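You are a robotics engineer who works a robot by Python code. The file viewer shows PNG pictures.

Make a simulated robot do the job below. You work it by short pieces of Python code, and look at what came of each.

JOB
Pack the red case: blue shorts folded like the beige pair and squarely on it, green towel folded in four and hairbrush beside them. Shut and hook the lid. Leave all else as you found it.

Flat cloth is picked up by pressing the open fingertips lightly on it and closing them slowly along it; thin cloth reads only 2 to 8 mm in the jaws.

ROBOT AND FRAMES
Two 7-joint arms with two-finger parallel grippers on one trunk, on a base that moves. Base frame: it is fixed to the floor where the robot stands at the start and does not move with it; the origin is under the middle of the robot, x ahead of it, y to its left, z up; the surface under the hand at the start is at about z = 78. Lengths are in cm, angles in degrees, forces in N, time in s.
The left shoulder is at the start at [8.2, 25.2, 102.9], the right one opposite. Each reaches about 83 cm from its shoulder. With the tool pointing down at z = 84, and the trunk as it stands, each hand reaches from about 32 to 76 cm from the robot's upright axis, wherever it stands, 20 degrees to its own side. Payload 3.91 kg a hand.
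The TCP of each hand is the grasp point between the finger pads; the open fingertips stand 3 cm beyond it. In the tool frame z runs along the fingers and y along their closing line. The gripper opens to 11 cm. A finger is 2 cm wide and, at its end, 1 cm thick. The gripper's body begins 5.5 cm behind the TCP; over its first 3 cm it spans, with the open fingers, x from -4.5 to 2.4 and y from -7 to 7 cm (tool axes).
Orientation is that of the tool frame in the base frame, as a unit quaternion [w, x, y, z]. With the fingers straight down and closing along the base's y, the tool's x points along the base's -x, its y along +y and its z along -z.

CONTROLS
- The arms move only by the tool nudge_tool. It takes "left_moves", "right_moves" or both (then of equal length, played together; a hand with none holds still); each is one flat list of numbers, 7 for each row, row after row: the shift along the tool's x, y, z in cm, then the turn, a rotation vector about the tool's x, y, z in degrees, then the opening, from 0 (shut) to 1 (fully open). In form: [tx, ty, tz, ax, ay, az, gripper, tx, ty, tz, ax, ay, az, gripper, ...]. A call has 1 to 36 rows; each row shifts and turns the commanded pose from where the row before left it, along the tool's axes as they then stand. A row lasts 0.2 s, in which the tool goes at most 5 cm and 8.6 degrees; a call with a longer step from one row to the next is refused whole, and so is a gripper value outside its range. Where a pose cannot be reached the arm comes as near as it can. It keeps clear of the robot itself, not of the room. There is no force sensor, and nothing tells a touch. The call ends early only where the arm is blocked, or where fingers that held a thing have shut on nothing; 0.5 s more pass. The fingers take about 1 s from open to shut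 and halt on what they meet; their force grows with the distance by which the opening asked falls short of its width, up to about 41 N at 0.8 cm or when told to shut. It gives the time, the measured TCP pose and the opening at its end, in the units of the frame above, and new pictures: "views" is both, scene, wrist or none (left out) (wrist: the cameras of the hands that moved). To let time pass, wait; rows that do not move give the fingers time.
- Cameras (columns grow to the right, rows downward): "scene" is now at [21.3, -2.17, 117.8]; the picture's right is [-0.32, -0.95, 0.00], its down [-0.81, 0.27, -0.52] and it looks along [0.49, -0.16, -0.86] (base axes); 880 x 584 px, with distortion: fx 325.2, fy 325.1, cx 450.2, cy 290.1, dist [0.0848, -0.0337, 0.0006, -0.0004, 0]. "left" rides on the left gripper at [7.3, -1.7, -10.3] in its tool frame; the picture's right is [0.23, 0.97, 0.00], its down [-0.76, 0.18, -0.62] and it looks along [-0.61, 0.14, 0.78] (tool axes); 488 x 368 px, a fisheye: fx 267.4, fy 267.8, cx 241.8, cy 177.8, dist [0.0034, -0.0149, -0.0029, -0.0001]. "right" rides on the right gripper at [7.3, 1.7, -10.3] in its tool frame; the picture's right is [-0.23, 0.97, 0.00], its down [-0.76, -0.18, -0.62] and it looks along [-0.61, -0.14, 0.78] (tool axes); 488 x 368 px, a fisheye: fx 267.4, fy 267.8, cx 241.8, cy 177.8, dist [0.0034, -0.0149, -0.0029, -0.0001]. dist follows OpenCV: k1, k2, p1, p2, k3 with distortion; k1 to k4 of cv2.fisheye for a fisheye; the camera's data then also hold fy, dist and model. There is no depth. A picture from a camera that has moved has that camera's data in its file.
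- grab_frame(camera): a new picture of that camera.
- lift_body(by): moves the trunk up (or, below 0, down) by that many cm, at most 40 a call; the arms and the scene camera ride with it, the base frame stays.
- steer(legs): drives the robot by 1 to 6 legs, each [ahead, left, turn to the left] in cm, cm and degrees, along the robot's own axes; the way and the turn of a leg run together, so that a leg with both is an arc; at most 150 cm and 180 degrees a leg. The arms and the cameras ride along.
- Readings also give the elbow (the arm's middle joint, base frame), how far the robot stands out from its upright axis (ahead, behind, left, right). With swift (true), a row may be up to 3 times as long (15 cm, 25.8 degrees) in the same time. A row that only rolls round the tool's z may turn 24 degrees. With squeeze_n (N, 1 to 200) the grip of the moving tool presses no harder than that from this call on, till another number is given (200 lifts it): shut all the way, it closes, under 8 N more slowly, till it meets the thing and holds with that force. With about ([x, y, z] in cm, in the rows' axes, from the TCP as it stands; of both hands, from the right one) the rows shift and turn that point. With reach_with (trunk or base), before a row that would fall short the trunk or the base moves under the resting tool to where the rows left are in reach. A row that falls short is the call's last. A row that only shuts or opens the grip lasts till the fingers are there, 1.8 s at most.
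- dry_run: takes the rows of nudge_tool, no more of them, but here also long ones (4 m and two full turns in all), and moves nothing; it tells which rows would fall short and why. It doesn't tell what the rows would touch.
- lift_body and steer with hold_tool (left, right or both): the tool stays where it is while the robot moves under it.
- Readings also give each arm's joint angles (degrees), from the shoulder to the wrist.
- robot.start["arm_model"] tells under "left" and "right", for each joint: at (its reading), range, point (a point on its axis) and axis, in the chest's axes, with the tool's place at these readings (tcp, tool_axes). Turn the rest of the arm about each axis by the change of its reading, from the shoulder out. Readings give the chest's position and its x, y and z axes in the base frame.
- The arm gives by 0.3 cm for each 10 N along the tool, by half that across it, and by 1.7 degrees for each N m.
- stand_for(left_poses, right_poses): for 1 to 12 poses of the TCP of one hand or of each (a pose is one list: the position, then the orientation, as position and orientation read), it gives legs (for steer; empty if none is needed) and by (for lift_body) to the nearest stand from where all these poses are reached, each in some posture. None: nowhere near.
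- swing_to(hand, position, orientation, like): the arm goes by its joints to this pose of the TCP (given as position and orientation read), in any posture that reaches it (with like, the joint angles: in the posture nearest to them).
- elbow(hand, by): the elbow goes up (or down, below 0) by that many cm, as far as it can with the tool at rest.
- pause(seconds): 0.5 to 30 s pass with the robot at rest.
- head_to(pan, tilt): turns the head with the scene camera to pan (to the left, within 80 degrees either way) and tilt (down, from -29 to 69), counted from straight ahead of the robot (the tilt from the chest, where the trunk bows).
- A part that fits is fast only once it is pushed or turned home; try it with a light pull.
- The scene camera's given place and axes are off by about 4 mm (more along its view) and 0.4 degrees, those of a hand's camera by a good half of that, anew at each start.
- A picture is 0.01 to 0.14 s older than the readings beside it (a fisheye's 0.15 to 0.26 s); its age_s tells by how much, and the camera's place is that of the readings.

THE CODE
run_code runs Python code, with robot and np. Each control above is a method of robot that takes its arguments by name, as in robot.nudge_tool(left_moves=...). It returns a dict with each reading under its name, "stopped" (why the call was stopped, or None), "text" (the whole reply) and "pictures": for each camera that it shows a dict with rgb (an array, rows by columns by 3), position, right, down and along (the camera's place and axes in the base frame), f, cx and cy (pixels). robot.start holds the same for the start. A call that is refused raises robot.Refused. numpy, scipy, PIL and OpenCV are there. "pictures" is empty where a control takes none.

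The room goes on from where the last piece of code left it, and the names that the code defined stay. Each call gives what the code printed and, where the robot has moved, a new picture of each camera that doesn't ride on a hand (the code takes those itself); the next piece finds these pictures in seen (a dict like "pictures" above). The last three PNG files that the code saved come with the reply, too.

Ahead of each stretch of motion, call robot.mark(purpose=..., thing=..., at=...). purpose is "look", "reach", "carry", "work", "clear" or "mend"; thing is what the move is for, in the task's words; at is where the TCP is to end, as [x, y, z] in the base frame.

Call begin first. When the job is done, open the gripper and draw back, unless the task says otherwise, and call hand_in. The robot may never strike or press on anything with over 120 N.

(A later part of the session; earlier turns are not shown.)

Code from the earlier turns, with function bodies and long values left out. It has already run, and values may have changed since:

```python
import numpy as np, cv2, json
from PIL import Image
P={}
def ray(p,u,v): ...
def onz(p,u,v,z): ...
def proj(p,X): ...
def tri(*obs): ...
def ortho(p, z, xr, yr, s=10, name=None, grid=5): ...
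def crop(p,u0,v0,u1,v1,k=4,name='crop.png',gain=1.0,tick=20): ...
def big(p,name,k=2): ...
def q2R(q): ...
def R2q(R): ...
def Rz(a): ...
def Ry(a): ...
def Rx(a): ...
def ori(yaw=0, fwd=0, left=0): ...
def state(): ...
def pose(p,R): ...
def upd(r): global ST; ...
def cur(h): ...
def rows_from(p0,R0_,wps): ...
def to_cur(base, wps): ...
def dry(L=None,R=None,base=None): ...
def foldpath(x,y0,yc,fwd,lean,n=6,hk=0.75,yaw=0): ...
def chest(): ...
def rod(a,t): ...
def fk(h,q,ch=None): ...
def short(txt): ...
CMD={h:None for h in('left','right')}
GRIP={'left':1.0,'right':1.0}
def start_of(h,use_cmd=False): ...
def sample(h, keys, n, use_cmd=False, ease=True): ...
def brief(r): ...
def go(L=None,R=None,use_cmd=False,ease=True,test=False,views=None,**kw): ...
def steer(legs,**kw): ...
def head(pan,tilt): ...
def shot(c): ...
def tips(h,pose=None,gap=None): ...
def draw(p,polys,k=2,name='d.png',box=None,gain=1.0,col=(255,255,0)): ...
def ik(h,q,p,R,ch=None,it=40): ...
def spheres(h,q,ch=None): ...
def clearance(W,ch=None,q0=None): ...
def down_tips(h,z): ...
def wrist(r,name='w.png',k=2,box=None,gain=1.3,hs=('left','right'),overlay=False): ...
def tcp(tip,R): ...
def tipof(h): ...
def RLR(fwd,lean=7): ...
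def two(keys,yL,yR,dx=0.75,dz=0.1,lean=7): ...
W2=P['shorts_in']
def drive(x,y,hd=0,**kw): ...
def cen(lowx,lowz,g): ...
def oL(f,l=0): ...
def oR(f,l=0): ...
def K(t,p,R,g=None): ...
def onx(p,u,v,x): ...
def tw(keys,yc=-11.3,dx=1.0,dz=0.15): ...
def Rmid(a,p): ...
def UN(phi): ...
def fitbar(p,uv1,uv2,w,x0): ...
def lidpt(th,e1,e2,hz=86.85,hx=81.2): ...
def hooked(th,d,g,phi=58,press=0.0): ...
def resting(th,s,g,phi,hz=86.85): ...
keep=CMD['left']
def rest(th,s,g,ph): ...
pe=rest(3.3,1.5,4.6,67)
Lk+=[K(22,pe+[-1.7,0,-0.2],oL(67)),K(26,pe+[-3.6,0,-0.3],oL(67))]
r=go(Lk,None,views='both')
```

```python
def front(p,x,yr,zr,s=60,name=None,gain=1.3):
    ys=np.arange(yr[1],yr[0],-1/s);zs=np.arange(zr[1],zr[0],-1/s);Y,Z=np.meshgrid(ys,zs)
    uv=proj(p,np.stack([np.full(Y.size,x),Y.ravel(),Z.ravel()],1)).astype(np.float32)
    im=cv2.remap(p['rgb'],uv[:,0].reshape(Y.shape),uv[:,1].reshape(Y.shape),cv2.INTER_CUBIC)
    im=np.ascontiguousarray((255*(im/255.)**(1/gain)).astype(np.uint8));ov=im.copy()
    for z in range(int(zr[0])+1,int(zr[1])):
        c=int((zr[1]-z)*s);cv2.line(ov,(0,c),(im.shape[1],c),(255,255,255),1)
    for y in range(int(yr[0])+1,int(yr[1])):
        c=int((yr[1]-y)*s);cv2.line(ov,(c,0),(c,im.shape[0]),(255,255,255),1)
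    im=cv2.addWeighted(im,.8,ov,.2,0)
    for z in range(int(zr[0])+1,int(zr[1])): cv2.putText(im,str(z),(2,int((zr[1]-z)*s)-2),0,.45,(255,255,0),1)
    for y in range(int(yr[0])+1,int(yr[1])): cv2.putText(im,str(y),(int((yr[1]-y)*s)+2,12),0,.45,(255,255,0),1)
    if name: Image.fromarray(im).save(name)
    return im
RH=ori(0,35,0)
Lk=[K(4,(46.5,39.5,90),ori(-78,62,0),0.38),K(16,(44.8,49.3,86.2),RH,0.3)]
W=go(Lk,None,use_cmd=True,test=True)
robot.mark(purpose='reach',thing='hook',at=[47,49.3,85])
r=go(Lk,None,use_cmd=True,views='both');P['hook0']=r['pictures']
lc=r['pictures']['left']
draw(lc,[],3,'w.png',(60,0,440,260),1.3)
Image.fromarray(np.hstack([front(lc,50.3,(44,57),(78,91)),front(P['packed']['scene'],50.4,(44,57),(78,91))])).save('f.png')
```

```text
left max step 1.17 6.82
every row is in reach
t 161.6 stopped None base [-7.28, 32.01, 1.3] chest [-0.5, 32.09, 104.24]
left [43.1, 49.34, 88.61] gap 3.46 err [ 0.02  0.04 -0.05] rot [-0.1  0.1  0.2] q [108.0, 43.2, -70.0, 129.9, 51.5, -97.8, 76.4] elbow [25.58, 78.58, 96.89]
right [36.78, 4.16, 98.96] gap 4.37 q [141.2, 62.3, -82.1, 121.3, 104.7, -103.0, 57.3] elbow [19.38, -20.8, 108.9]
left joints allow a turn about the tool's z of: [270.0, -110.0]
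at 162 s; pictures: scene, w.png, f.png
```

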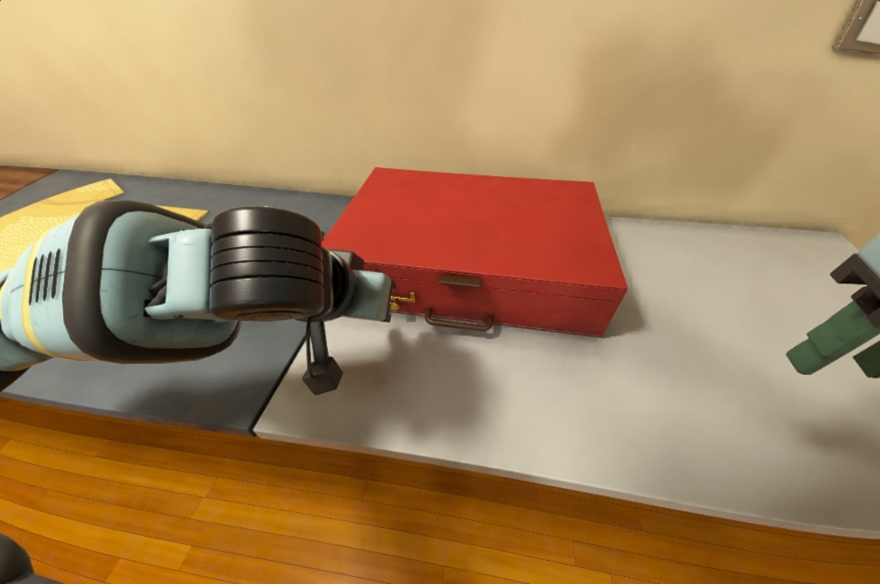

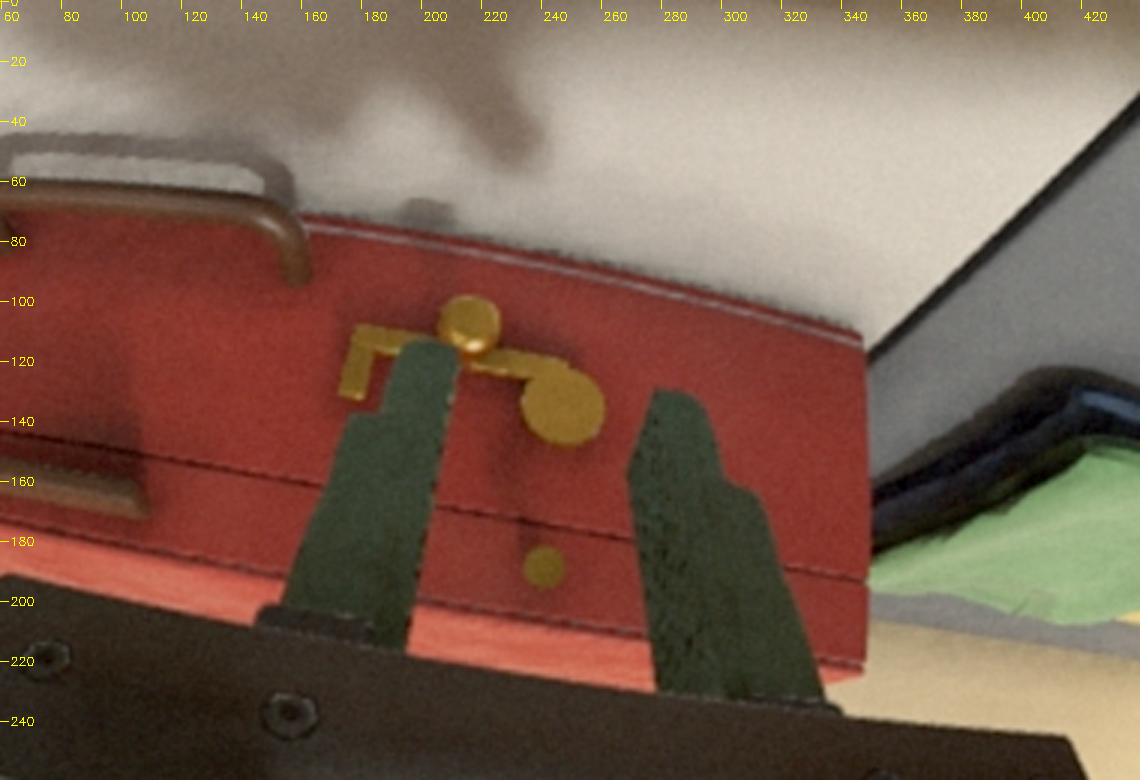

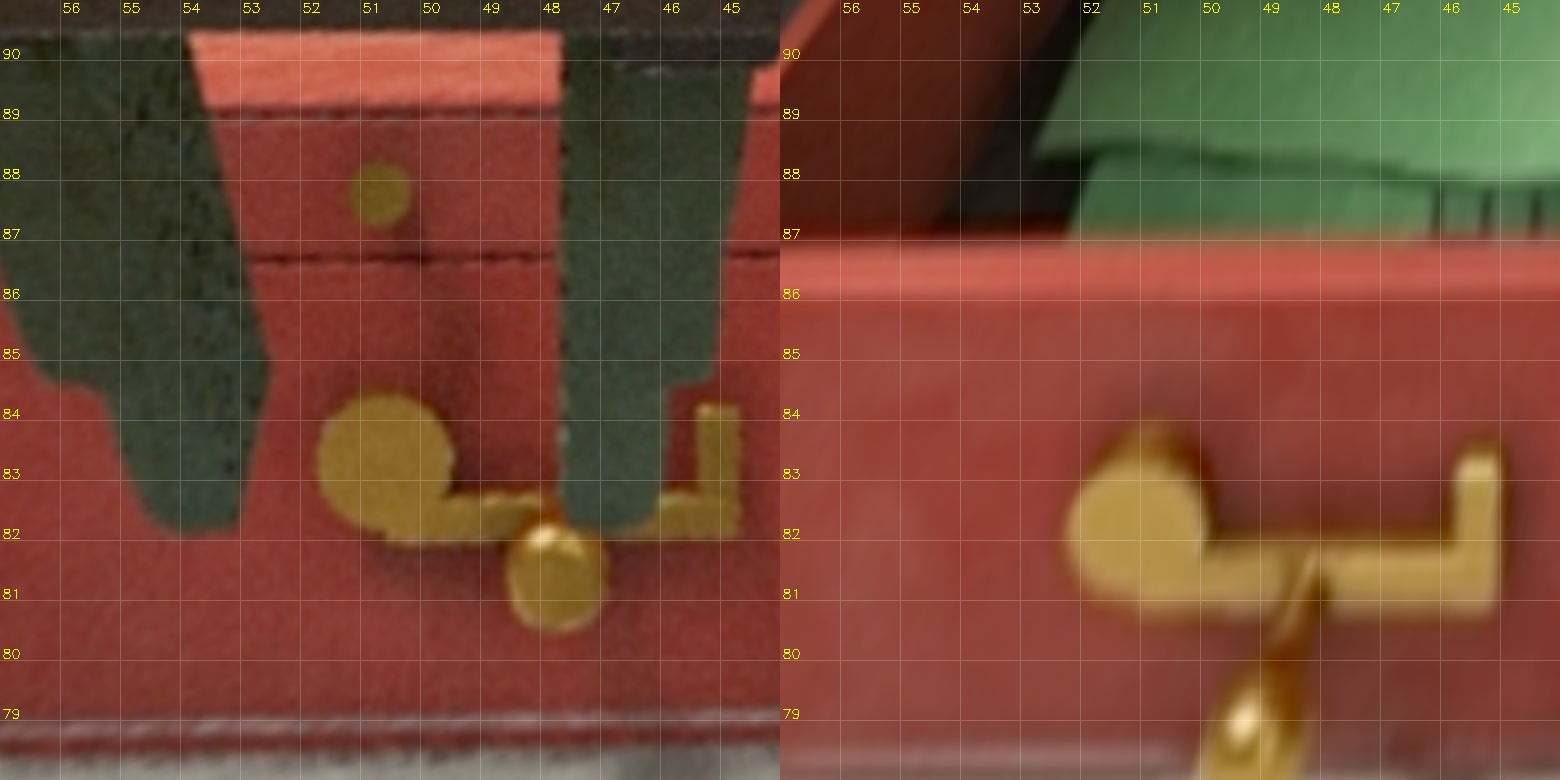

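```python
print('knob',tri((lc,216,107.5),(P['packedL'],36.3,166.8)),tri((lc,216,107.5),(W2['left'],182.5,25.5)),tri((lc,216,107.5),(P['packed']['scene'],353,356)))
print('disc',tri((lc,247.5,135.5),(P['packed']['scene'],331.5,342)))
print('wall',onz(P['shut']['left'],218,60,86.6),onz(lc,235,173.5,86.6),onz(lc,235,86,78.15))
for x in (49.8,50.0,50.3): print(x,onx(lc,247.5,135.5,x).round(2))
print('pin',onx(lc,241,188.5,49.4))
crop(W2['left'],160,0,240,80,10,'c1.png',1.2,tick=10)
```

```text
knob (array([48.42, 47.64, 82.6 ]), [0.09, 0.09]) (array([48.74, 47.71, 82.35]), [0.0, 0.0]) (array([48.26, 47.72, 82.65]), [0.02, 0.02])
disc (array([49.63, 50.48, 83.69]), [0.03, 0.03])
wall [50.70612538 41.56339405 86.6       ] [50.61094183 50.10035409 86.6       ] [51.27302471 48.99991884 78.15      ]
49.8 [49.8  50.54 83.62]
50.0 [50.   50.57 83.52]
50.3 [50.3  50.61 83.37]
pin [49.4        50.52837337 88.00729374]
at 162 s; pictures: c1.png
```

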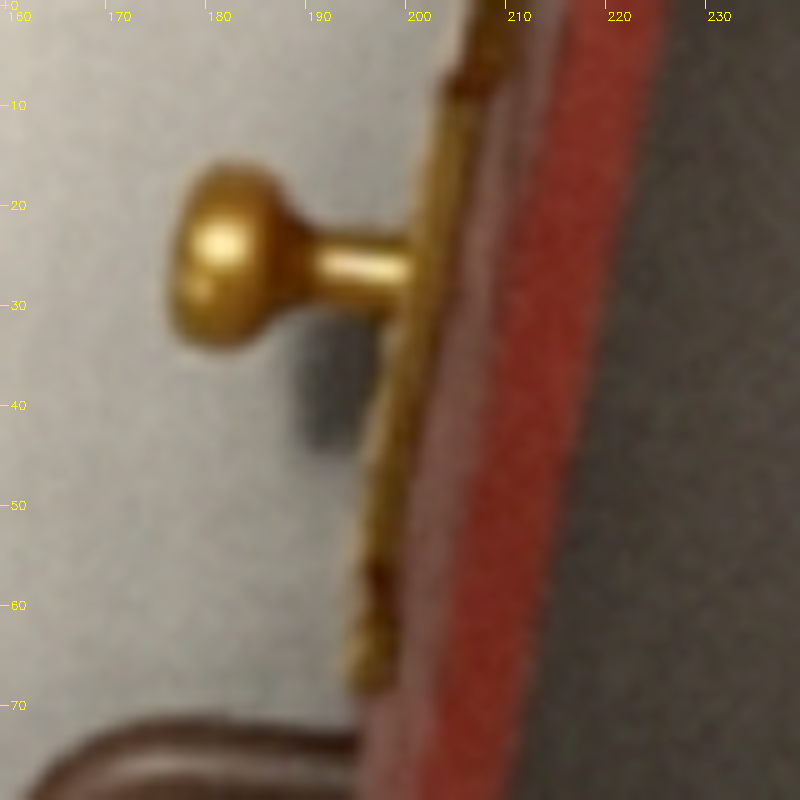

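```python
def knobtip(a):
    a=np.radians(a);y,z=-2.9,-0.95
    yy=y*np.cos(a)+z*np.sin(a);zz=-y*np.sin(a)+z*np.cos(a)
    return np.array([48.48,50.45+yy,83.55+zz-0.73])
print(knobtip(0),knobtip(45),knobtip(90))
robot.mark(purpose='reach',thing='hook',at=[float(x) for x in tcp(knobtip(0),RH)])
r=go([K(4,knobtip(0)-2*RH[:,2],RH,0.27),K(8,knobtip(0),RH),K(9,knobtip(0),RH,0)],None,use_cmd=True,views='wrist',squeeze_n=10)
draw(r['pictures']['left'],[],4,'w.png',(130,30,380,240),1.3)
```

```text
[48.48 47.55 81.87] [48.48       47.72763889 84.19885822] [48.48 49.5  85.72]
t 164.7 stopped None base [-7.28, 32.02, 1.3] chest [-0.52, 32.14, 104.24]
left [46.83, 47.67, 84.3] gap 1.56 err [ 0.07  0.12 -0.03] rot [ 0.1  0.2 -0.1] q [104.3, 38.9, -73.4, 121.0, 44.8, -92.2, 73.4] elbow [26.6, 76.51, 94.58]
right [36.75, 4.23, 98.99] gap 4.37 q [141.2, 62.3, -82.1, 121.3, 104.7, -103.0, 57.3] elbow [19.38, -20.8, 108.9]
left joints allow a turn about the tool's z of: [280.0, -170.0]
at 165 s; pictures: scene, w.png
```

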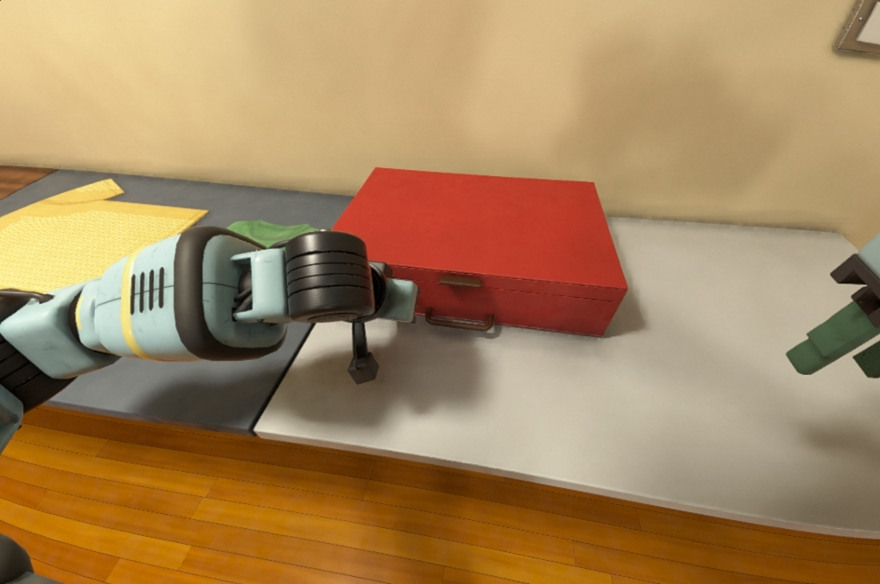

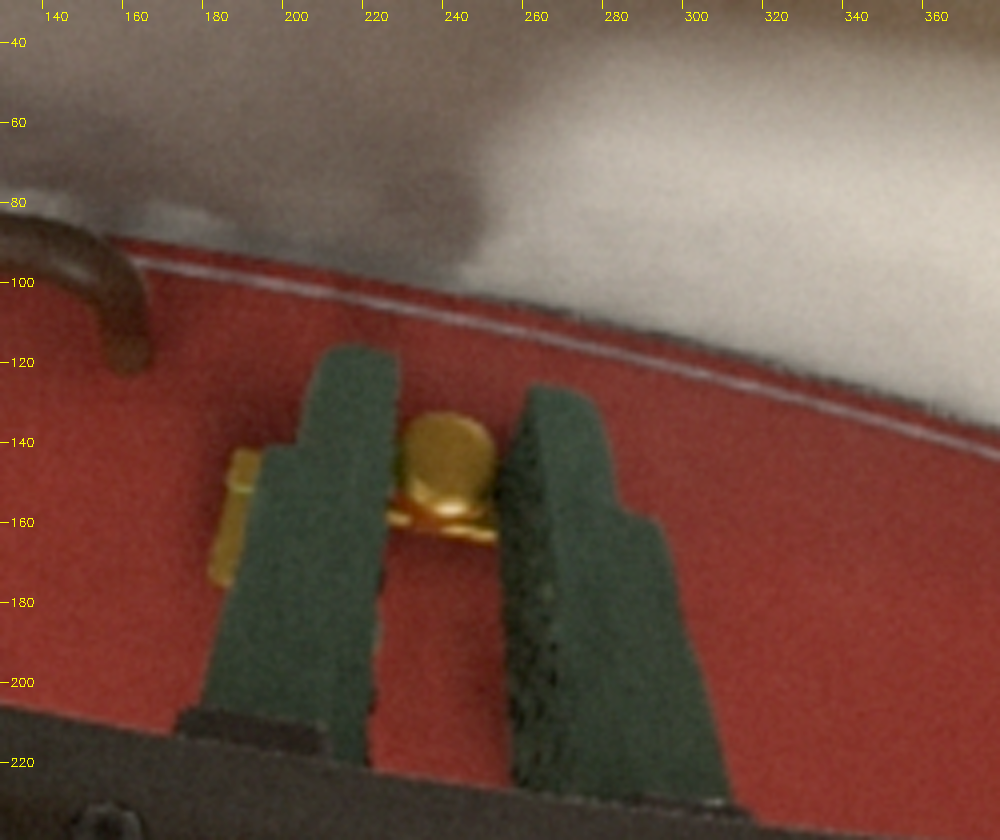

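```python
l2=r['pictures']['left']
X,e=tri((lc,216,107.5),(l2,241,146));print(X,e)
p,R=cur('left');print('in tool',R.T@(X-p),R.T@(onx(l2,241,146,48.4)-p),R.T@(onx(l2,241,146,48.7)-p))
draw(l2,tips('left')+[[(48.4,47.66,82.6)]],7,'w.png',(180,90,310,200),1.3)
```

```text
[47.93 47.73 82.81] [0.03, 0.03]
in tool [-0.05263136  0.05770572  1.85137786] [-0.30701686  0.13831143  2.30868388] [-0.47720632  0.17705671  2.58936677]
at 165 s; pictures: w.png
```

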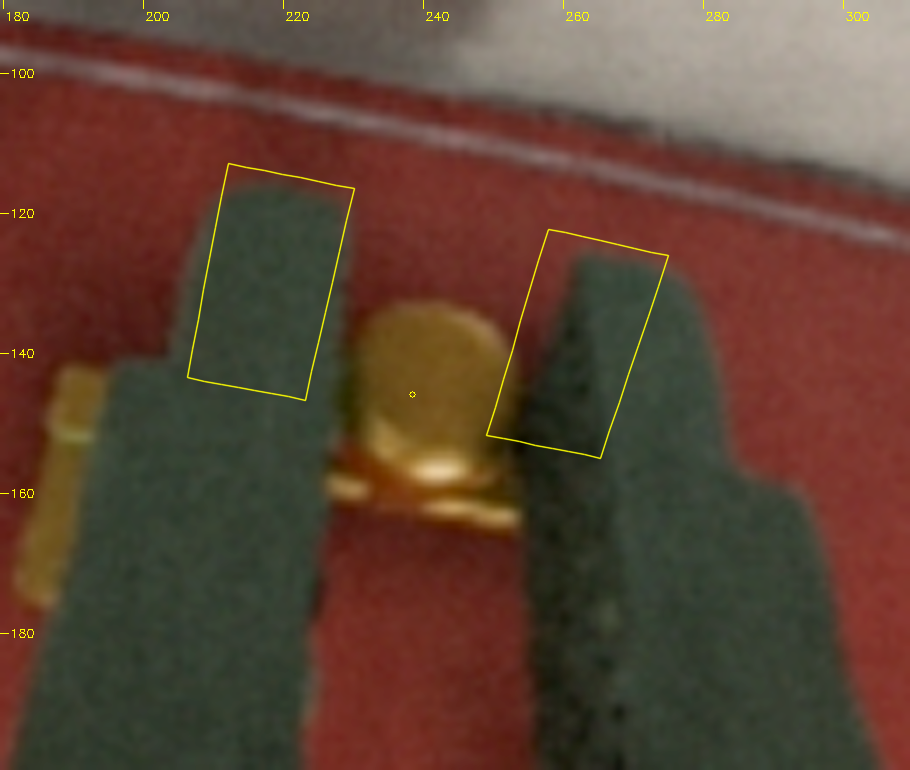

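```python
off=np.array([0,0.13,0])
Lk=[K(i+1,knobtip(a)+off,RH) for i,a in enumerate([4,12,22,33,44,55,65,74,81,86,89,91])]
robot.mark(purpose='work',thing='hook',at=[float(x) for x in Lk[-1][1]])
r=go(Lk,None,use_cmd=True,ease=False,views='wrist')
l3=r['pictures']['left']
draw(l3,[],4,'w.png',(130,30,380,240),1.3)
front(l3,49.9,(44,57),(78,91),name='f.png')
```

```text
t 168.1 stopped stopped in row 12 (left hand): the held thing left the tool; the commanded pose is now the measured one base [-7.26, 32.02, 1.3] chest [-0.53, 32.1, 104.08]
left [46.48, 49.41, 89.08] gap 0.0 err [-0.28 -0.27  0.89] rot [-0.5 -1.  -0.6] q [108.9, 42.2, -69.7, 123.7, 51.1, -93.9, 71.5] elbow [26.1, 78.2, 97.0]
right [36.74, 4.2, 99.0] gap 4.37 q [141.5, 62.2, -81.9, 121.2, 104.9, -103.2, 57.3] elbow [19.4, -20.79, 108.82]
left joints allow a turn about the tool's z of: [260.0, -120.0]
stopped in row 12 (left hand): the held thing left the tool; the commanded pose is now the measured one
at 168 s; pictures: scene, w.png, f.png
```

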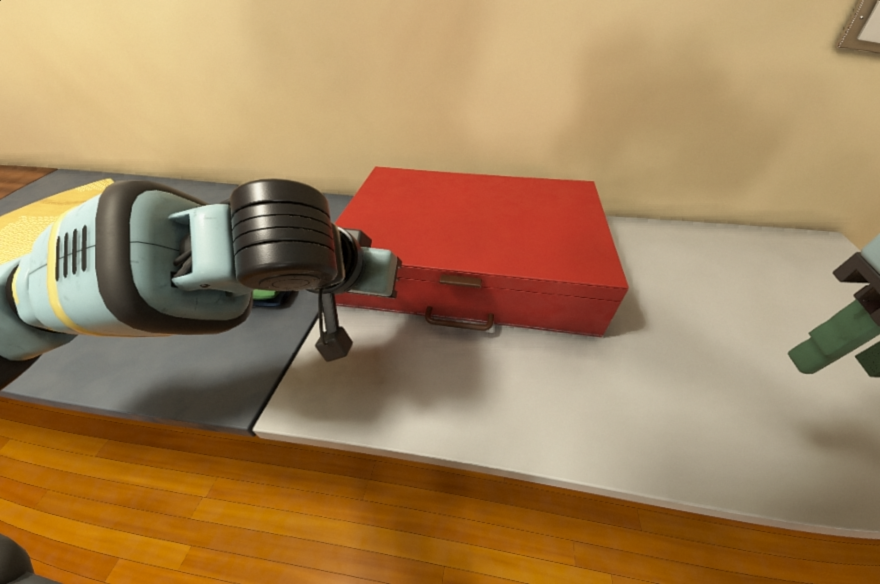

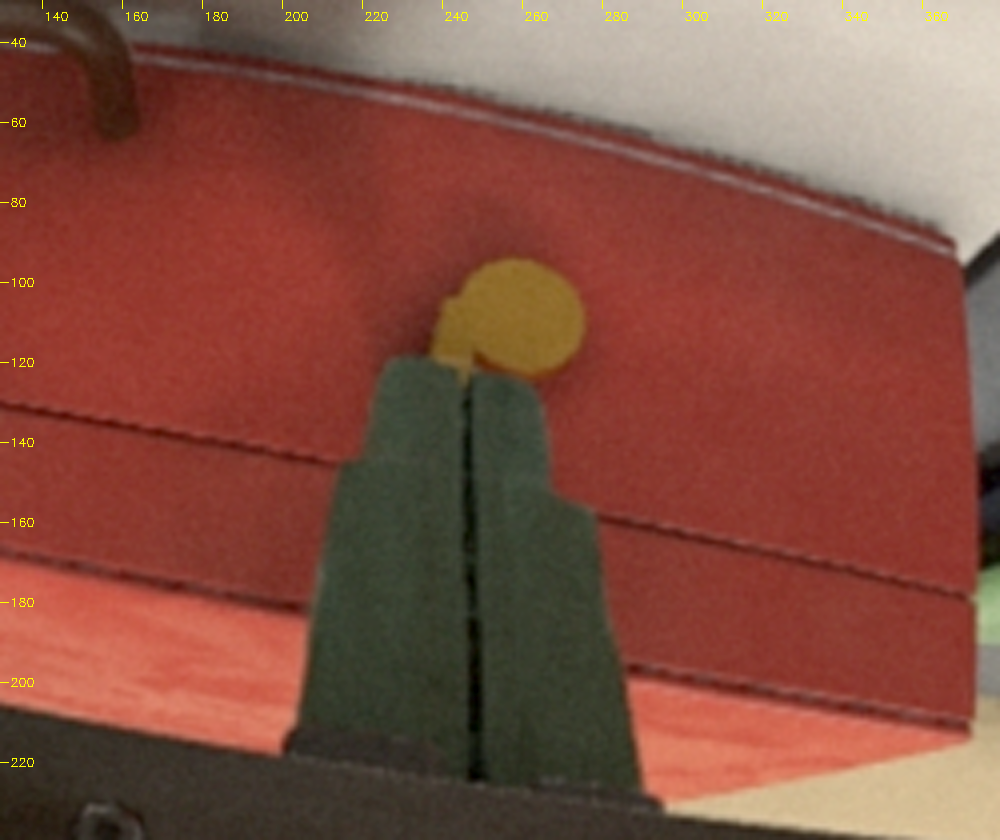

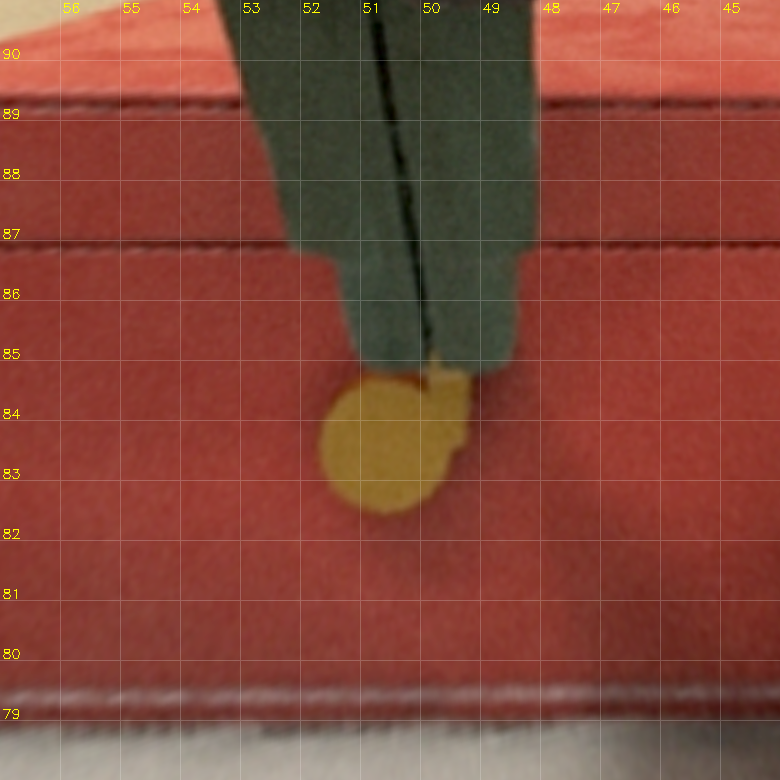

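```python
CMD['left']=None;GRIP['left']=0.0
t=tipof('left');print(t)
robot.mark(purpose='mend',thing='hook',at=[44,49.6,89.3])
r=go([K(2,t+[-1.3,0,0.4],RH,0.05),K(5,t+[-2.8,0.3,0.4],RH,0.36)],None,views='wrist',squeeze_n=200)
l4=r['pictures']['left']
draw(l4,[],5,'w.png',(150,60,350,220),1.3)
front(l4,49.9,(44,57),(78,91),name='f.png')
```

```text
[48.24312637 49.36834525 86.65313983]
t 169.6 stopped None base [-7.28, 32.01, 1.3] chest [-0.51, 32.09, 104.09]
left [43.77, 49.69, 89.4] gap 3.91 err [ 0.05  0.02 -0.11] rot [ 0.2 -0.   0.2] q [108.8, 43.2, -68.9, 128.7, 52.7, -98.0, 74.8] elbow [25.7, 78.58, 97.12]
right [36.76, 4.19, 98.98] gap 4.37 q [141.4, 62.2, -81.9, 121.2, 104.9, -103.2, 57.3] elbow [19.4, -20.79, 108.82]
left joints allow a turn about the tool's z of: [270.0, -110.0]
at 170 s; pictures: scene, w.png, f.png
```

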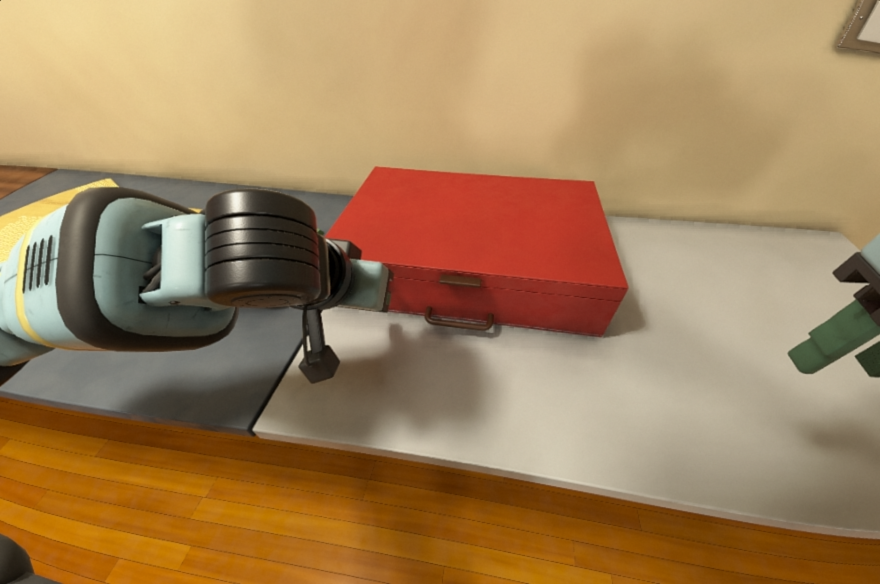

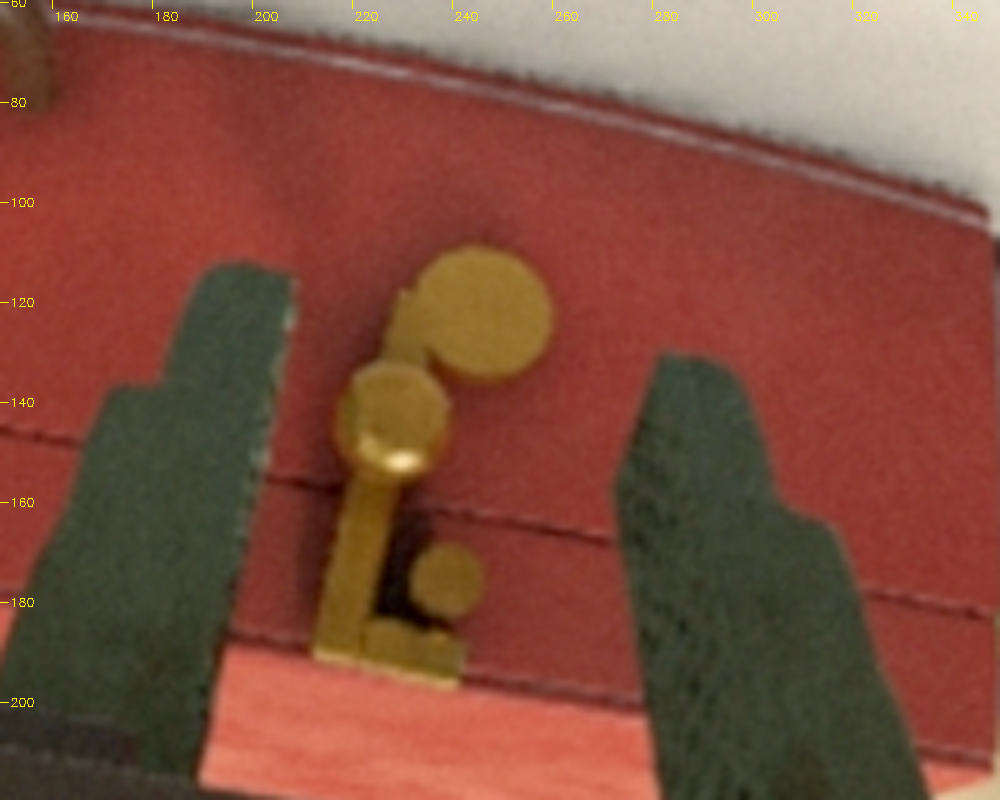

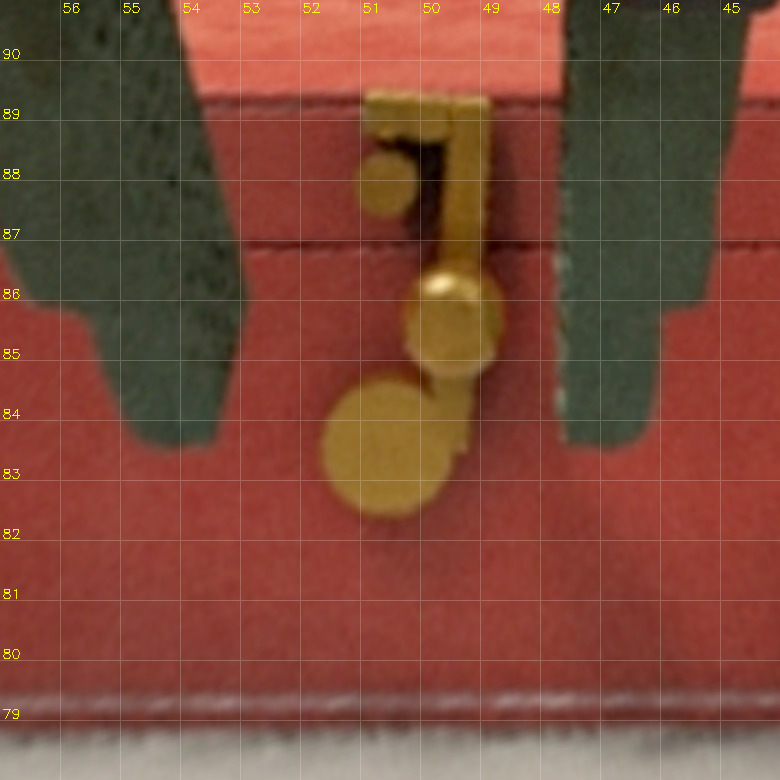

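```python
robot.mark(purpose='work',thing='hook',at=[46.8,51.05,88.2])
r=go([K(5,(48.45,50.2,85.75),RH),K(9,(48.45,51.05,85.75),RH)],None,use_cmd=True,views='wrist')
l5=r['pictures']['left']
draw(l5,[],5,'w.png',(150,60,350,220),1.3)
front(l5,49.9,(44,57),(78,91),name='f.png')
```

```text
t 171.5 stopped None base [-7.28, 32.0, 1.2] chest [-0.52, 32.03, 104.08]
left [46.81, 50.71, 88.11] gap 3.99 err [ 0.08 -0.34 -0.1 ] rot [-0.3 -0.2 -0.3] q [107.1, 44.1, -68.9, 123.1, 50.9, -92.8, 69.6] elbow [25.31, 79.01, 96.4]
right [36.74, 4.11, 98.98] gap 4.37 q [141.4, 62.2, -81.9, 121.2, 104.9, -103.2, 57.3] elbow [19.4, -20.79, 108.82]
left joints allow a turn about the tool's z of: [270.0, -130.0]
at 172 s; pictures: scene, w.png, f.png
```

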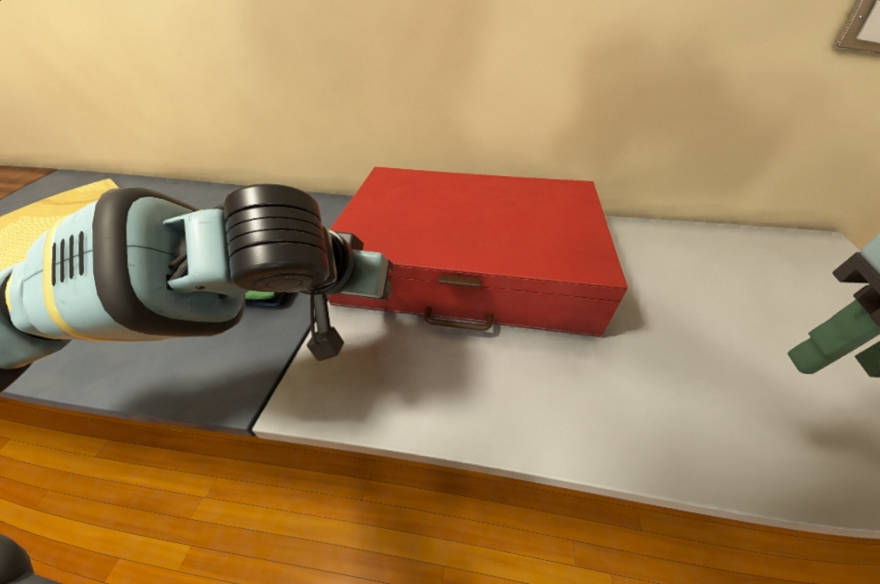

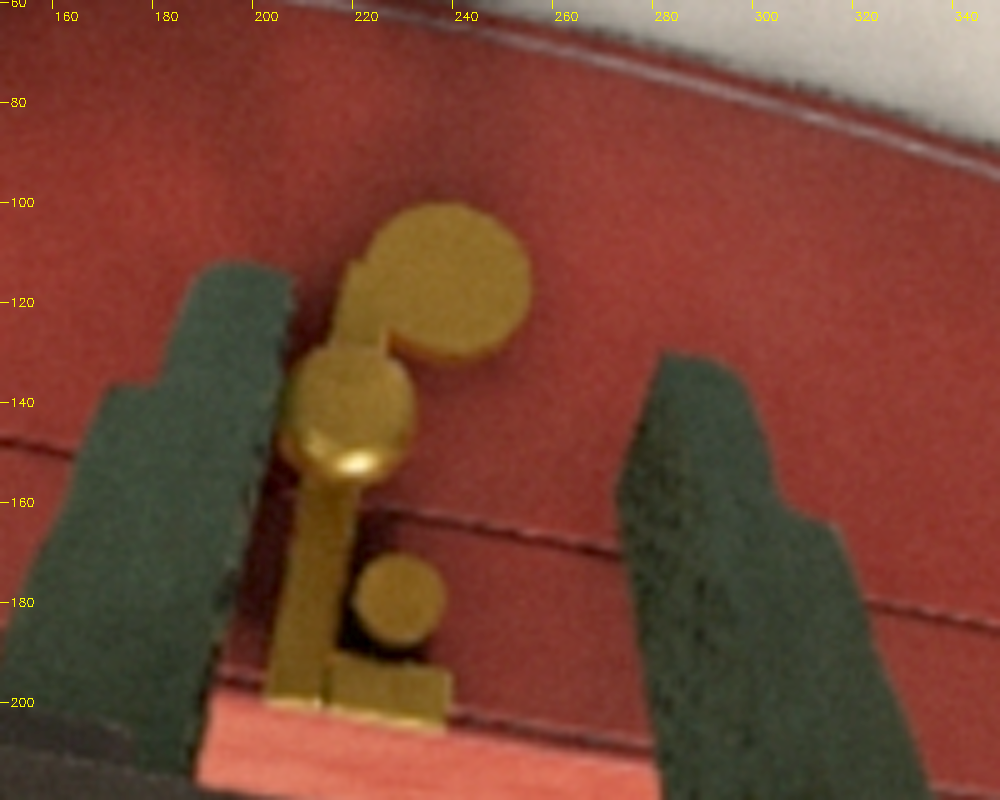

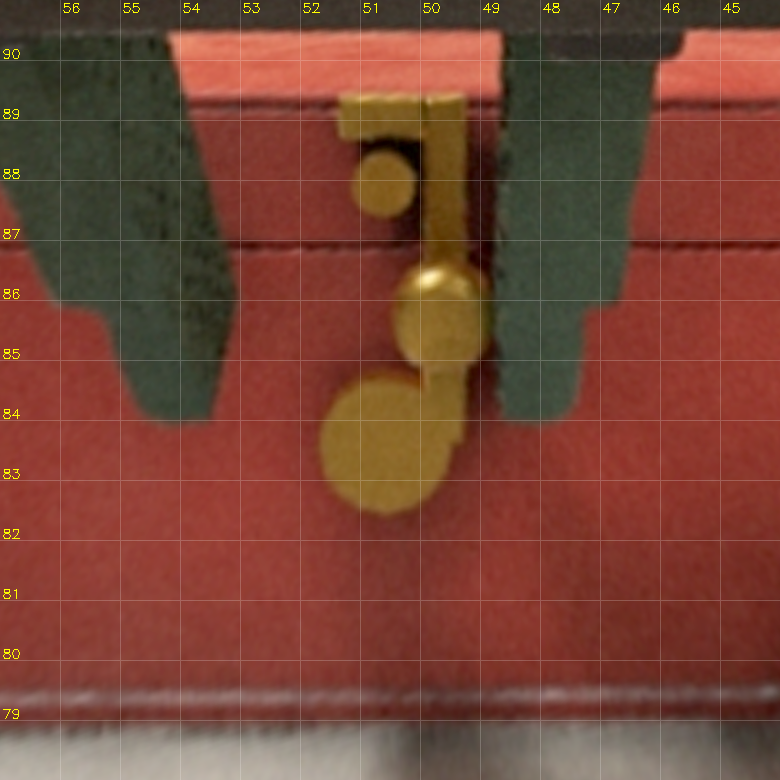

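```python
robot.mark(purpose='clear',thing='hook',at=[40,58,99])
Lk=[K(2,(48.2,50.0,85.9),RH),K(6,(44.5,50.3,88.5),RH,0.6),K(13,(41,58,96),ori(0,18,0),1.0)]
Rk=[(13,None,None,1.0)]
r=go(Lk,Rk,use_cmd=False,views='both')
sc=r['pictures']['scene'];l6=r['pictures']['left']
crop(sc,300,150,660,360,4,'c1.png',1.3)
front(l6,49.9,(42,59),(78,91),name='f.png')
```

```text
t 174.6 stopped None base [-7.28, 32.01, 1.3] chest [-0.51, 32.11, 104.1]
left [40.12, 58.21, 98.9] gap 10.94 err [0.05 0.21 0.05] rot [0.2 0.2 0.1] q [125.6, 54.9, -64.7, 121.7, 88.2, -104.7, 63.6] elbow [21.42, 83.39, 104.79]
right [36.77, 4.19, 98.98] gap 10.98 err [0.03 0.08 0.  ] rot [0.1 0.  0. ] q [141.4, 62.3, -81.9, 121.2, 104.9, -103.1, 57.2] elbow [19.4, -20.79, 108.82]
left joints allow a turn about the tool's z of: [230.0, -110.0]
right joints allow a turn about the tool's z of: [110.0, -230.0]
at 175 s; pictures: scene, c1.png, f.png
```

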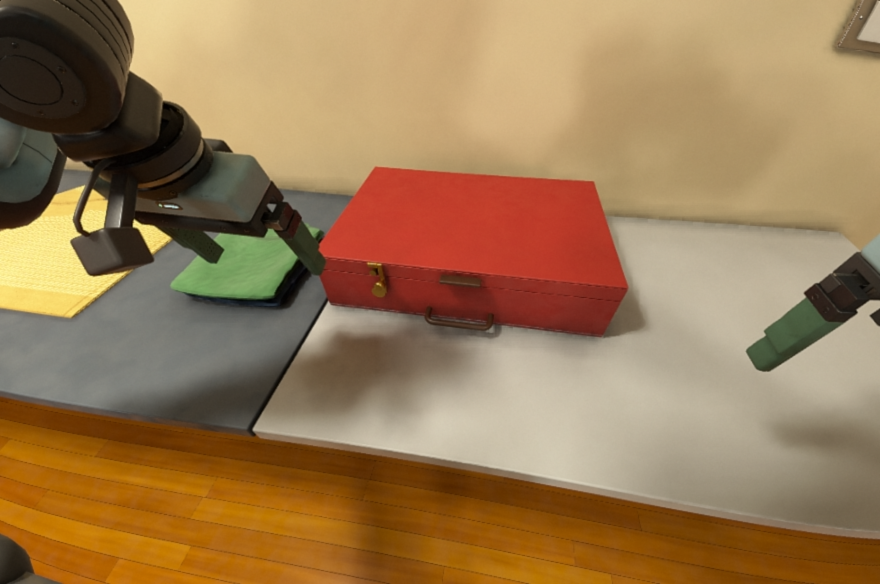

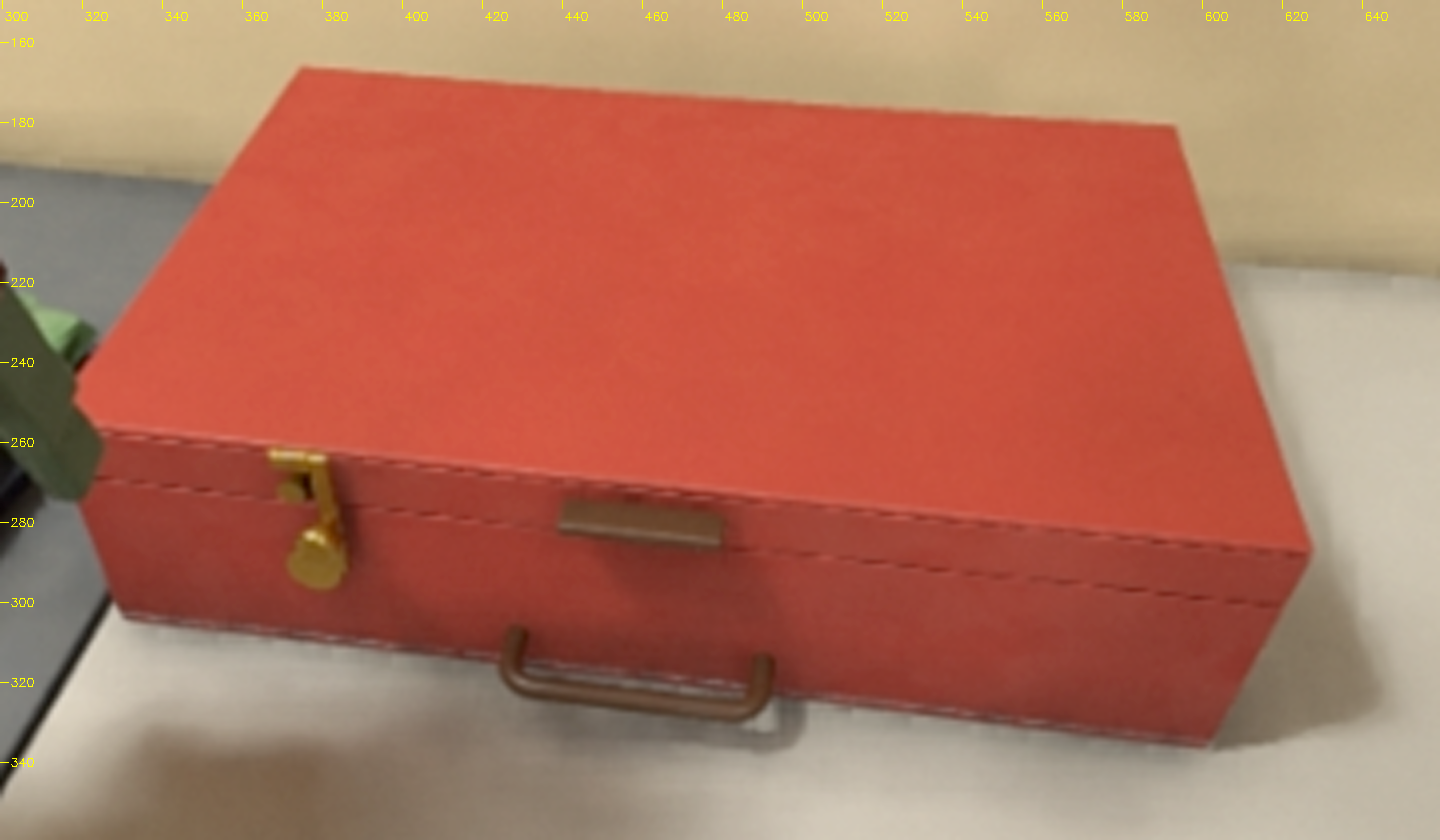

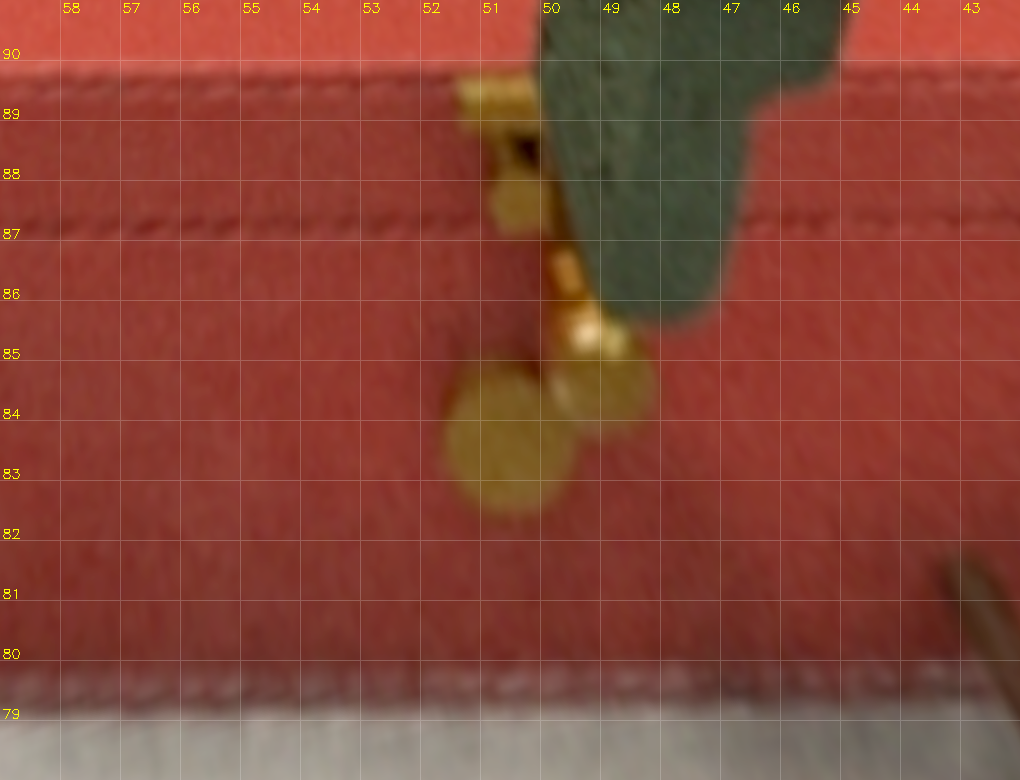

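Request:
hand_in()

```text
Handed in.
```

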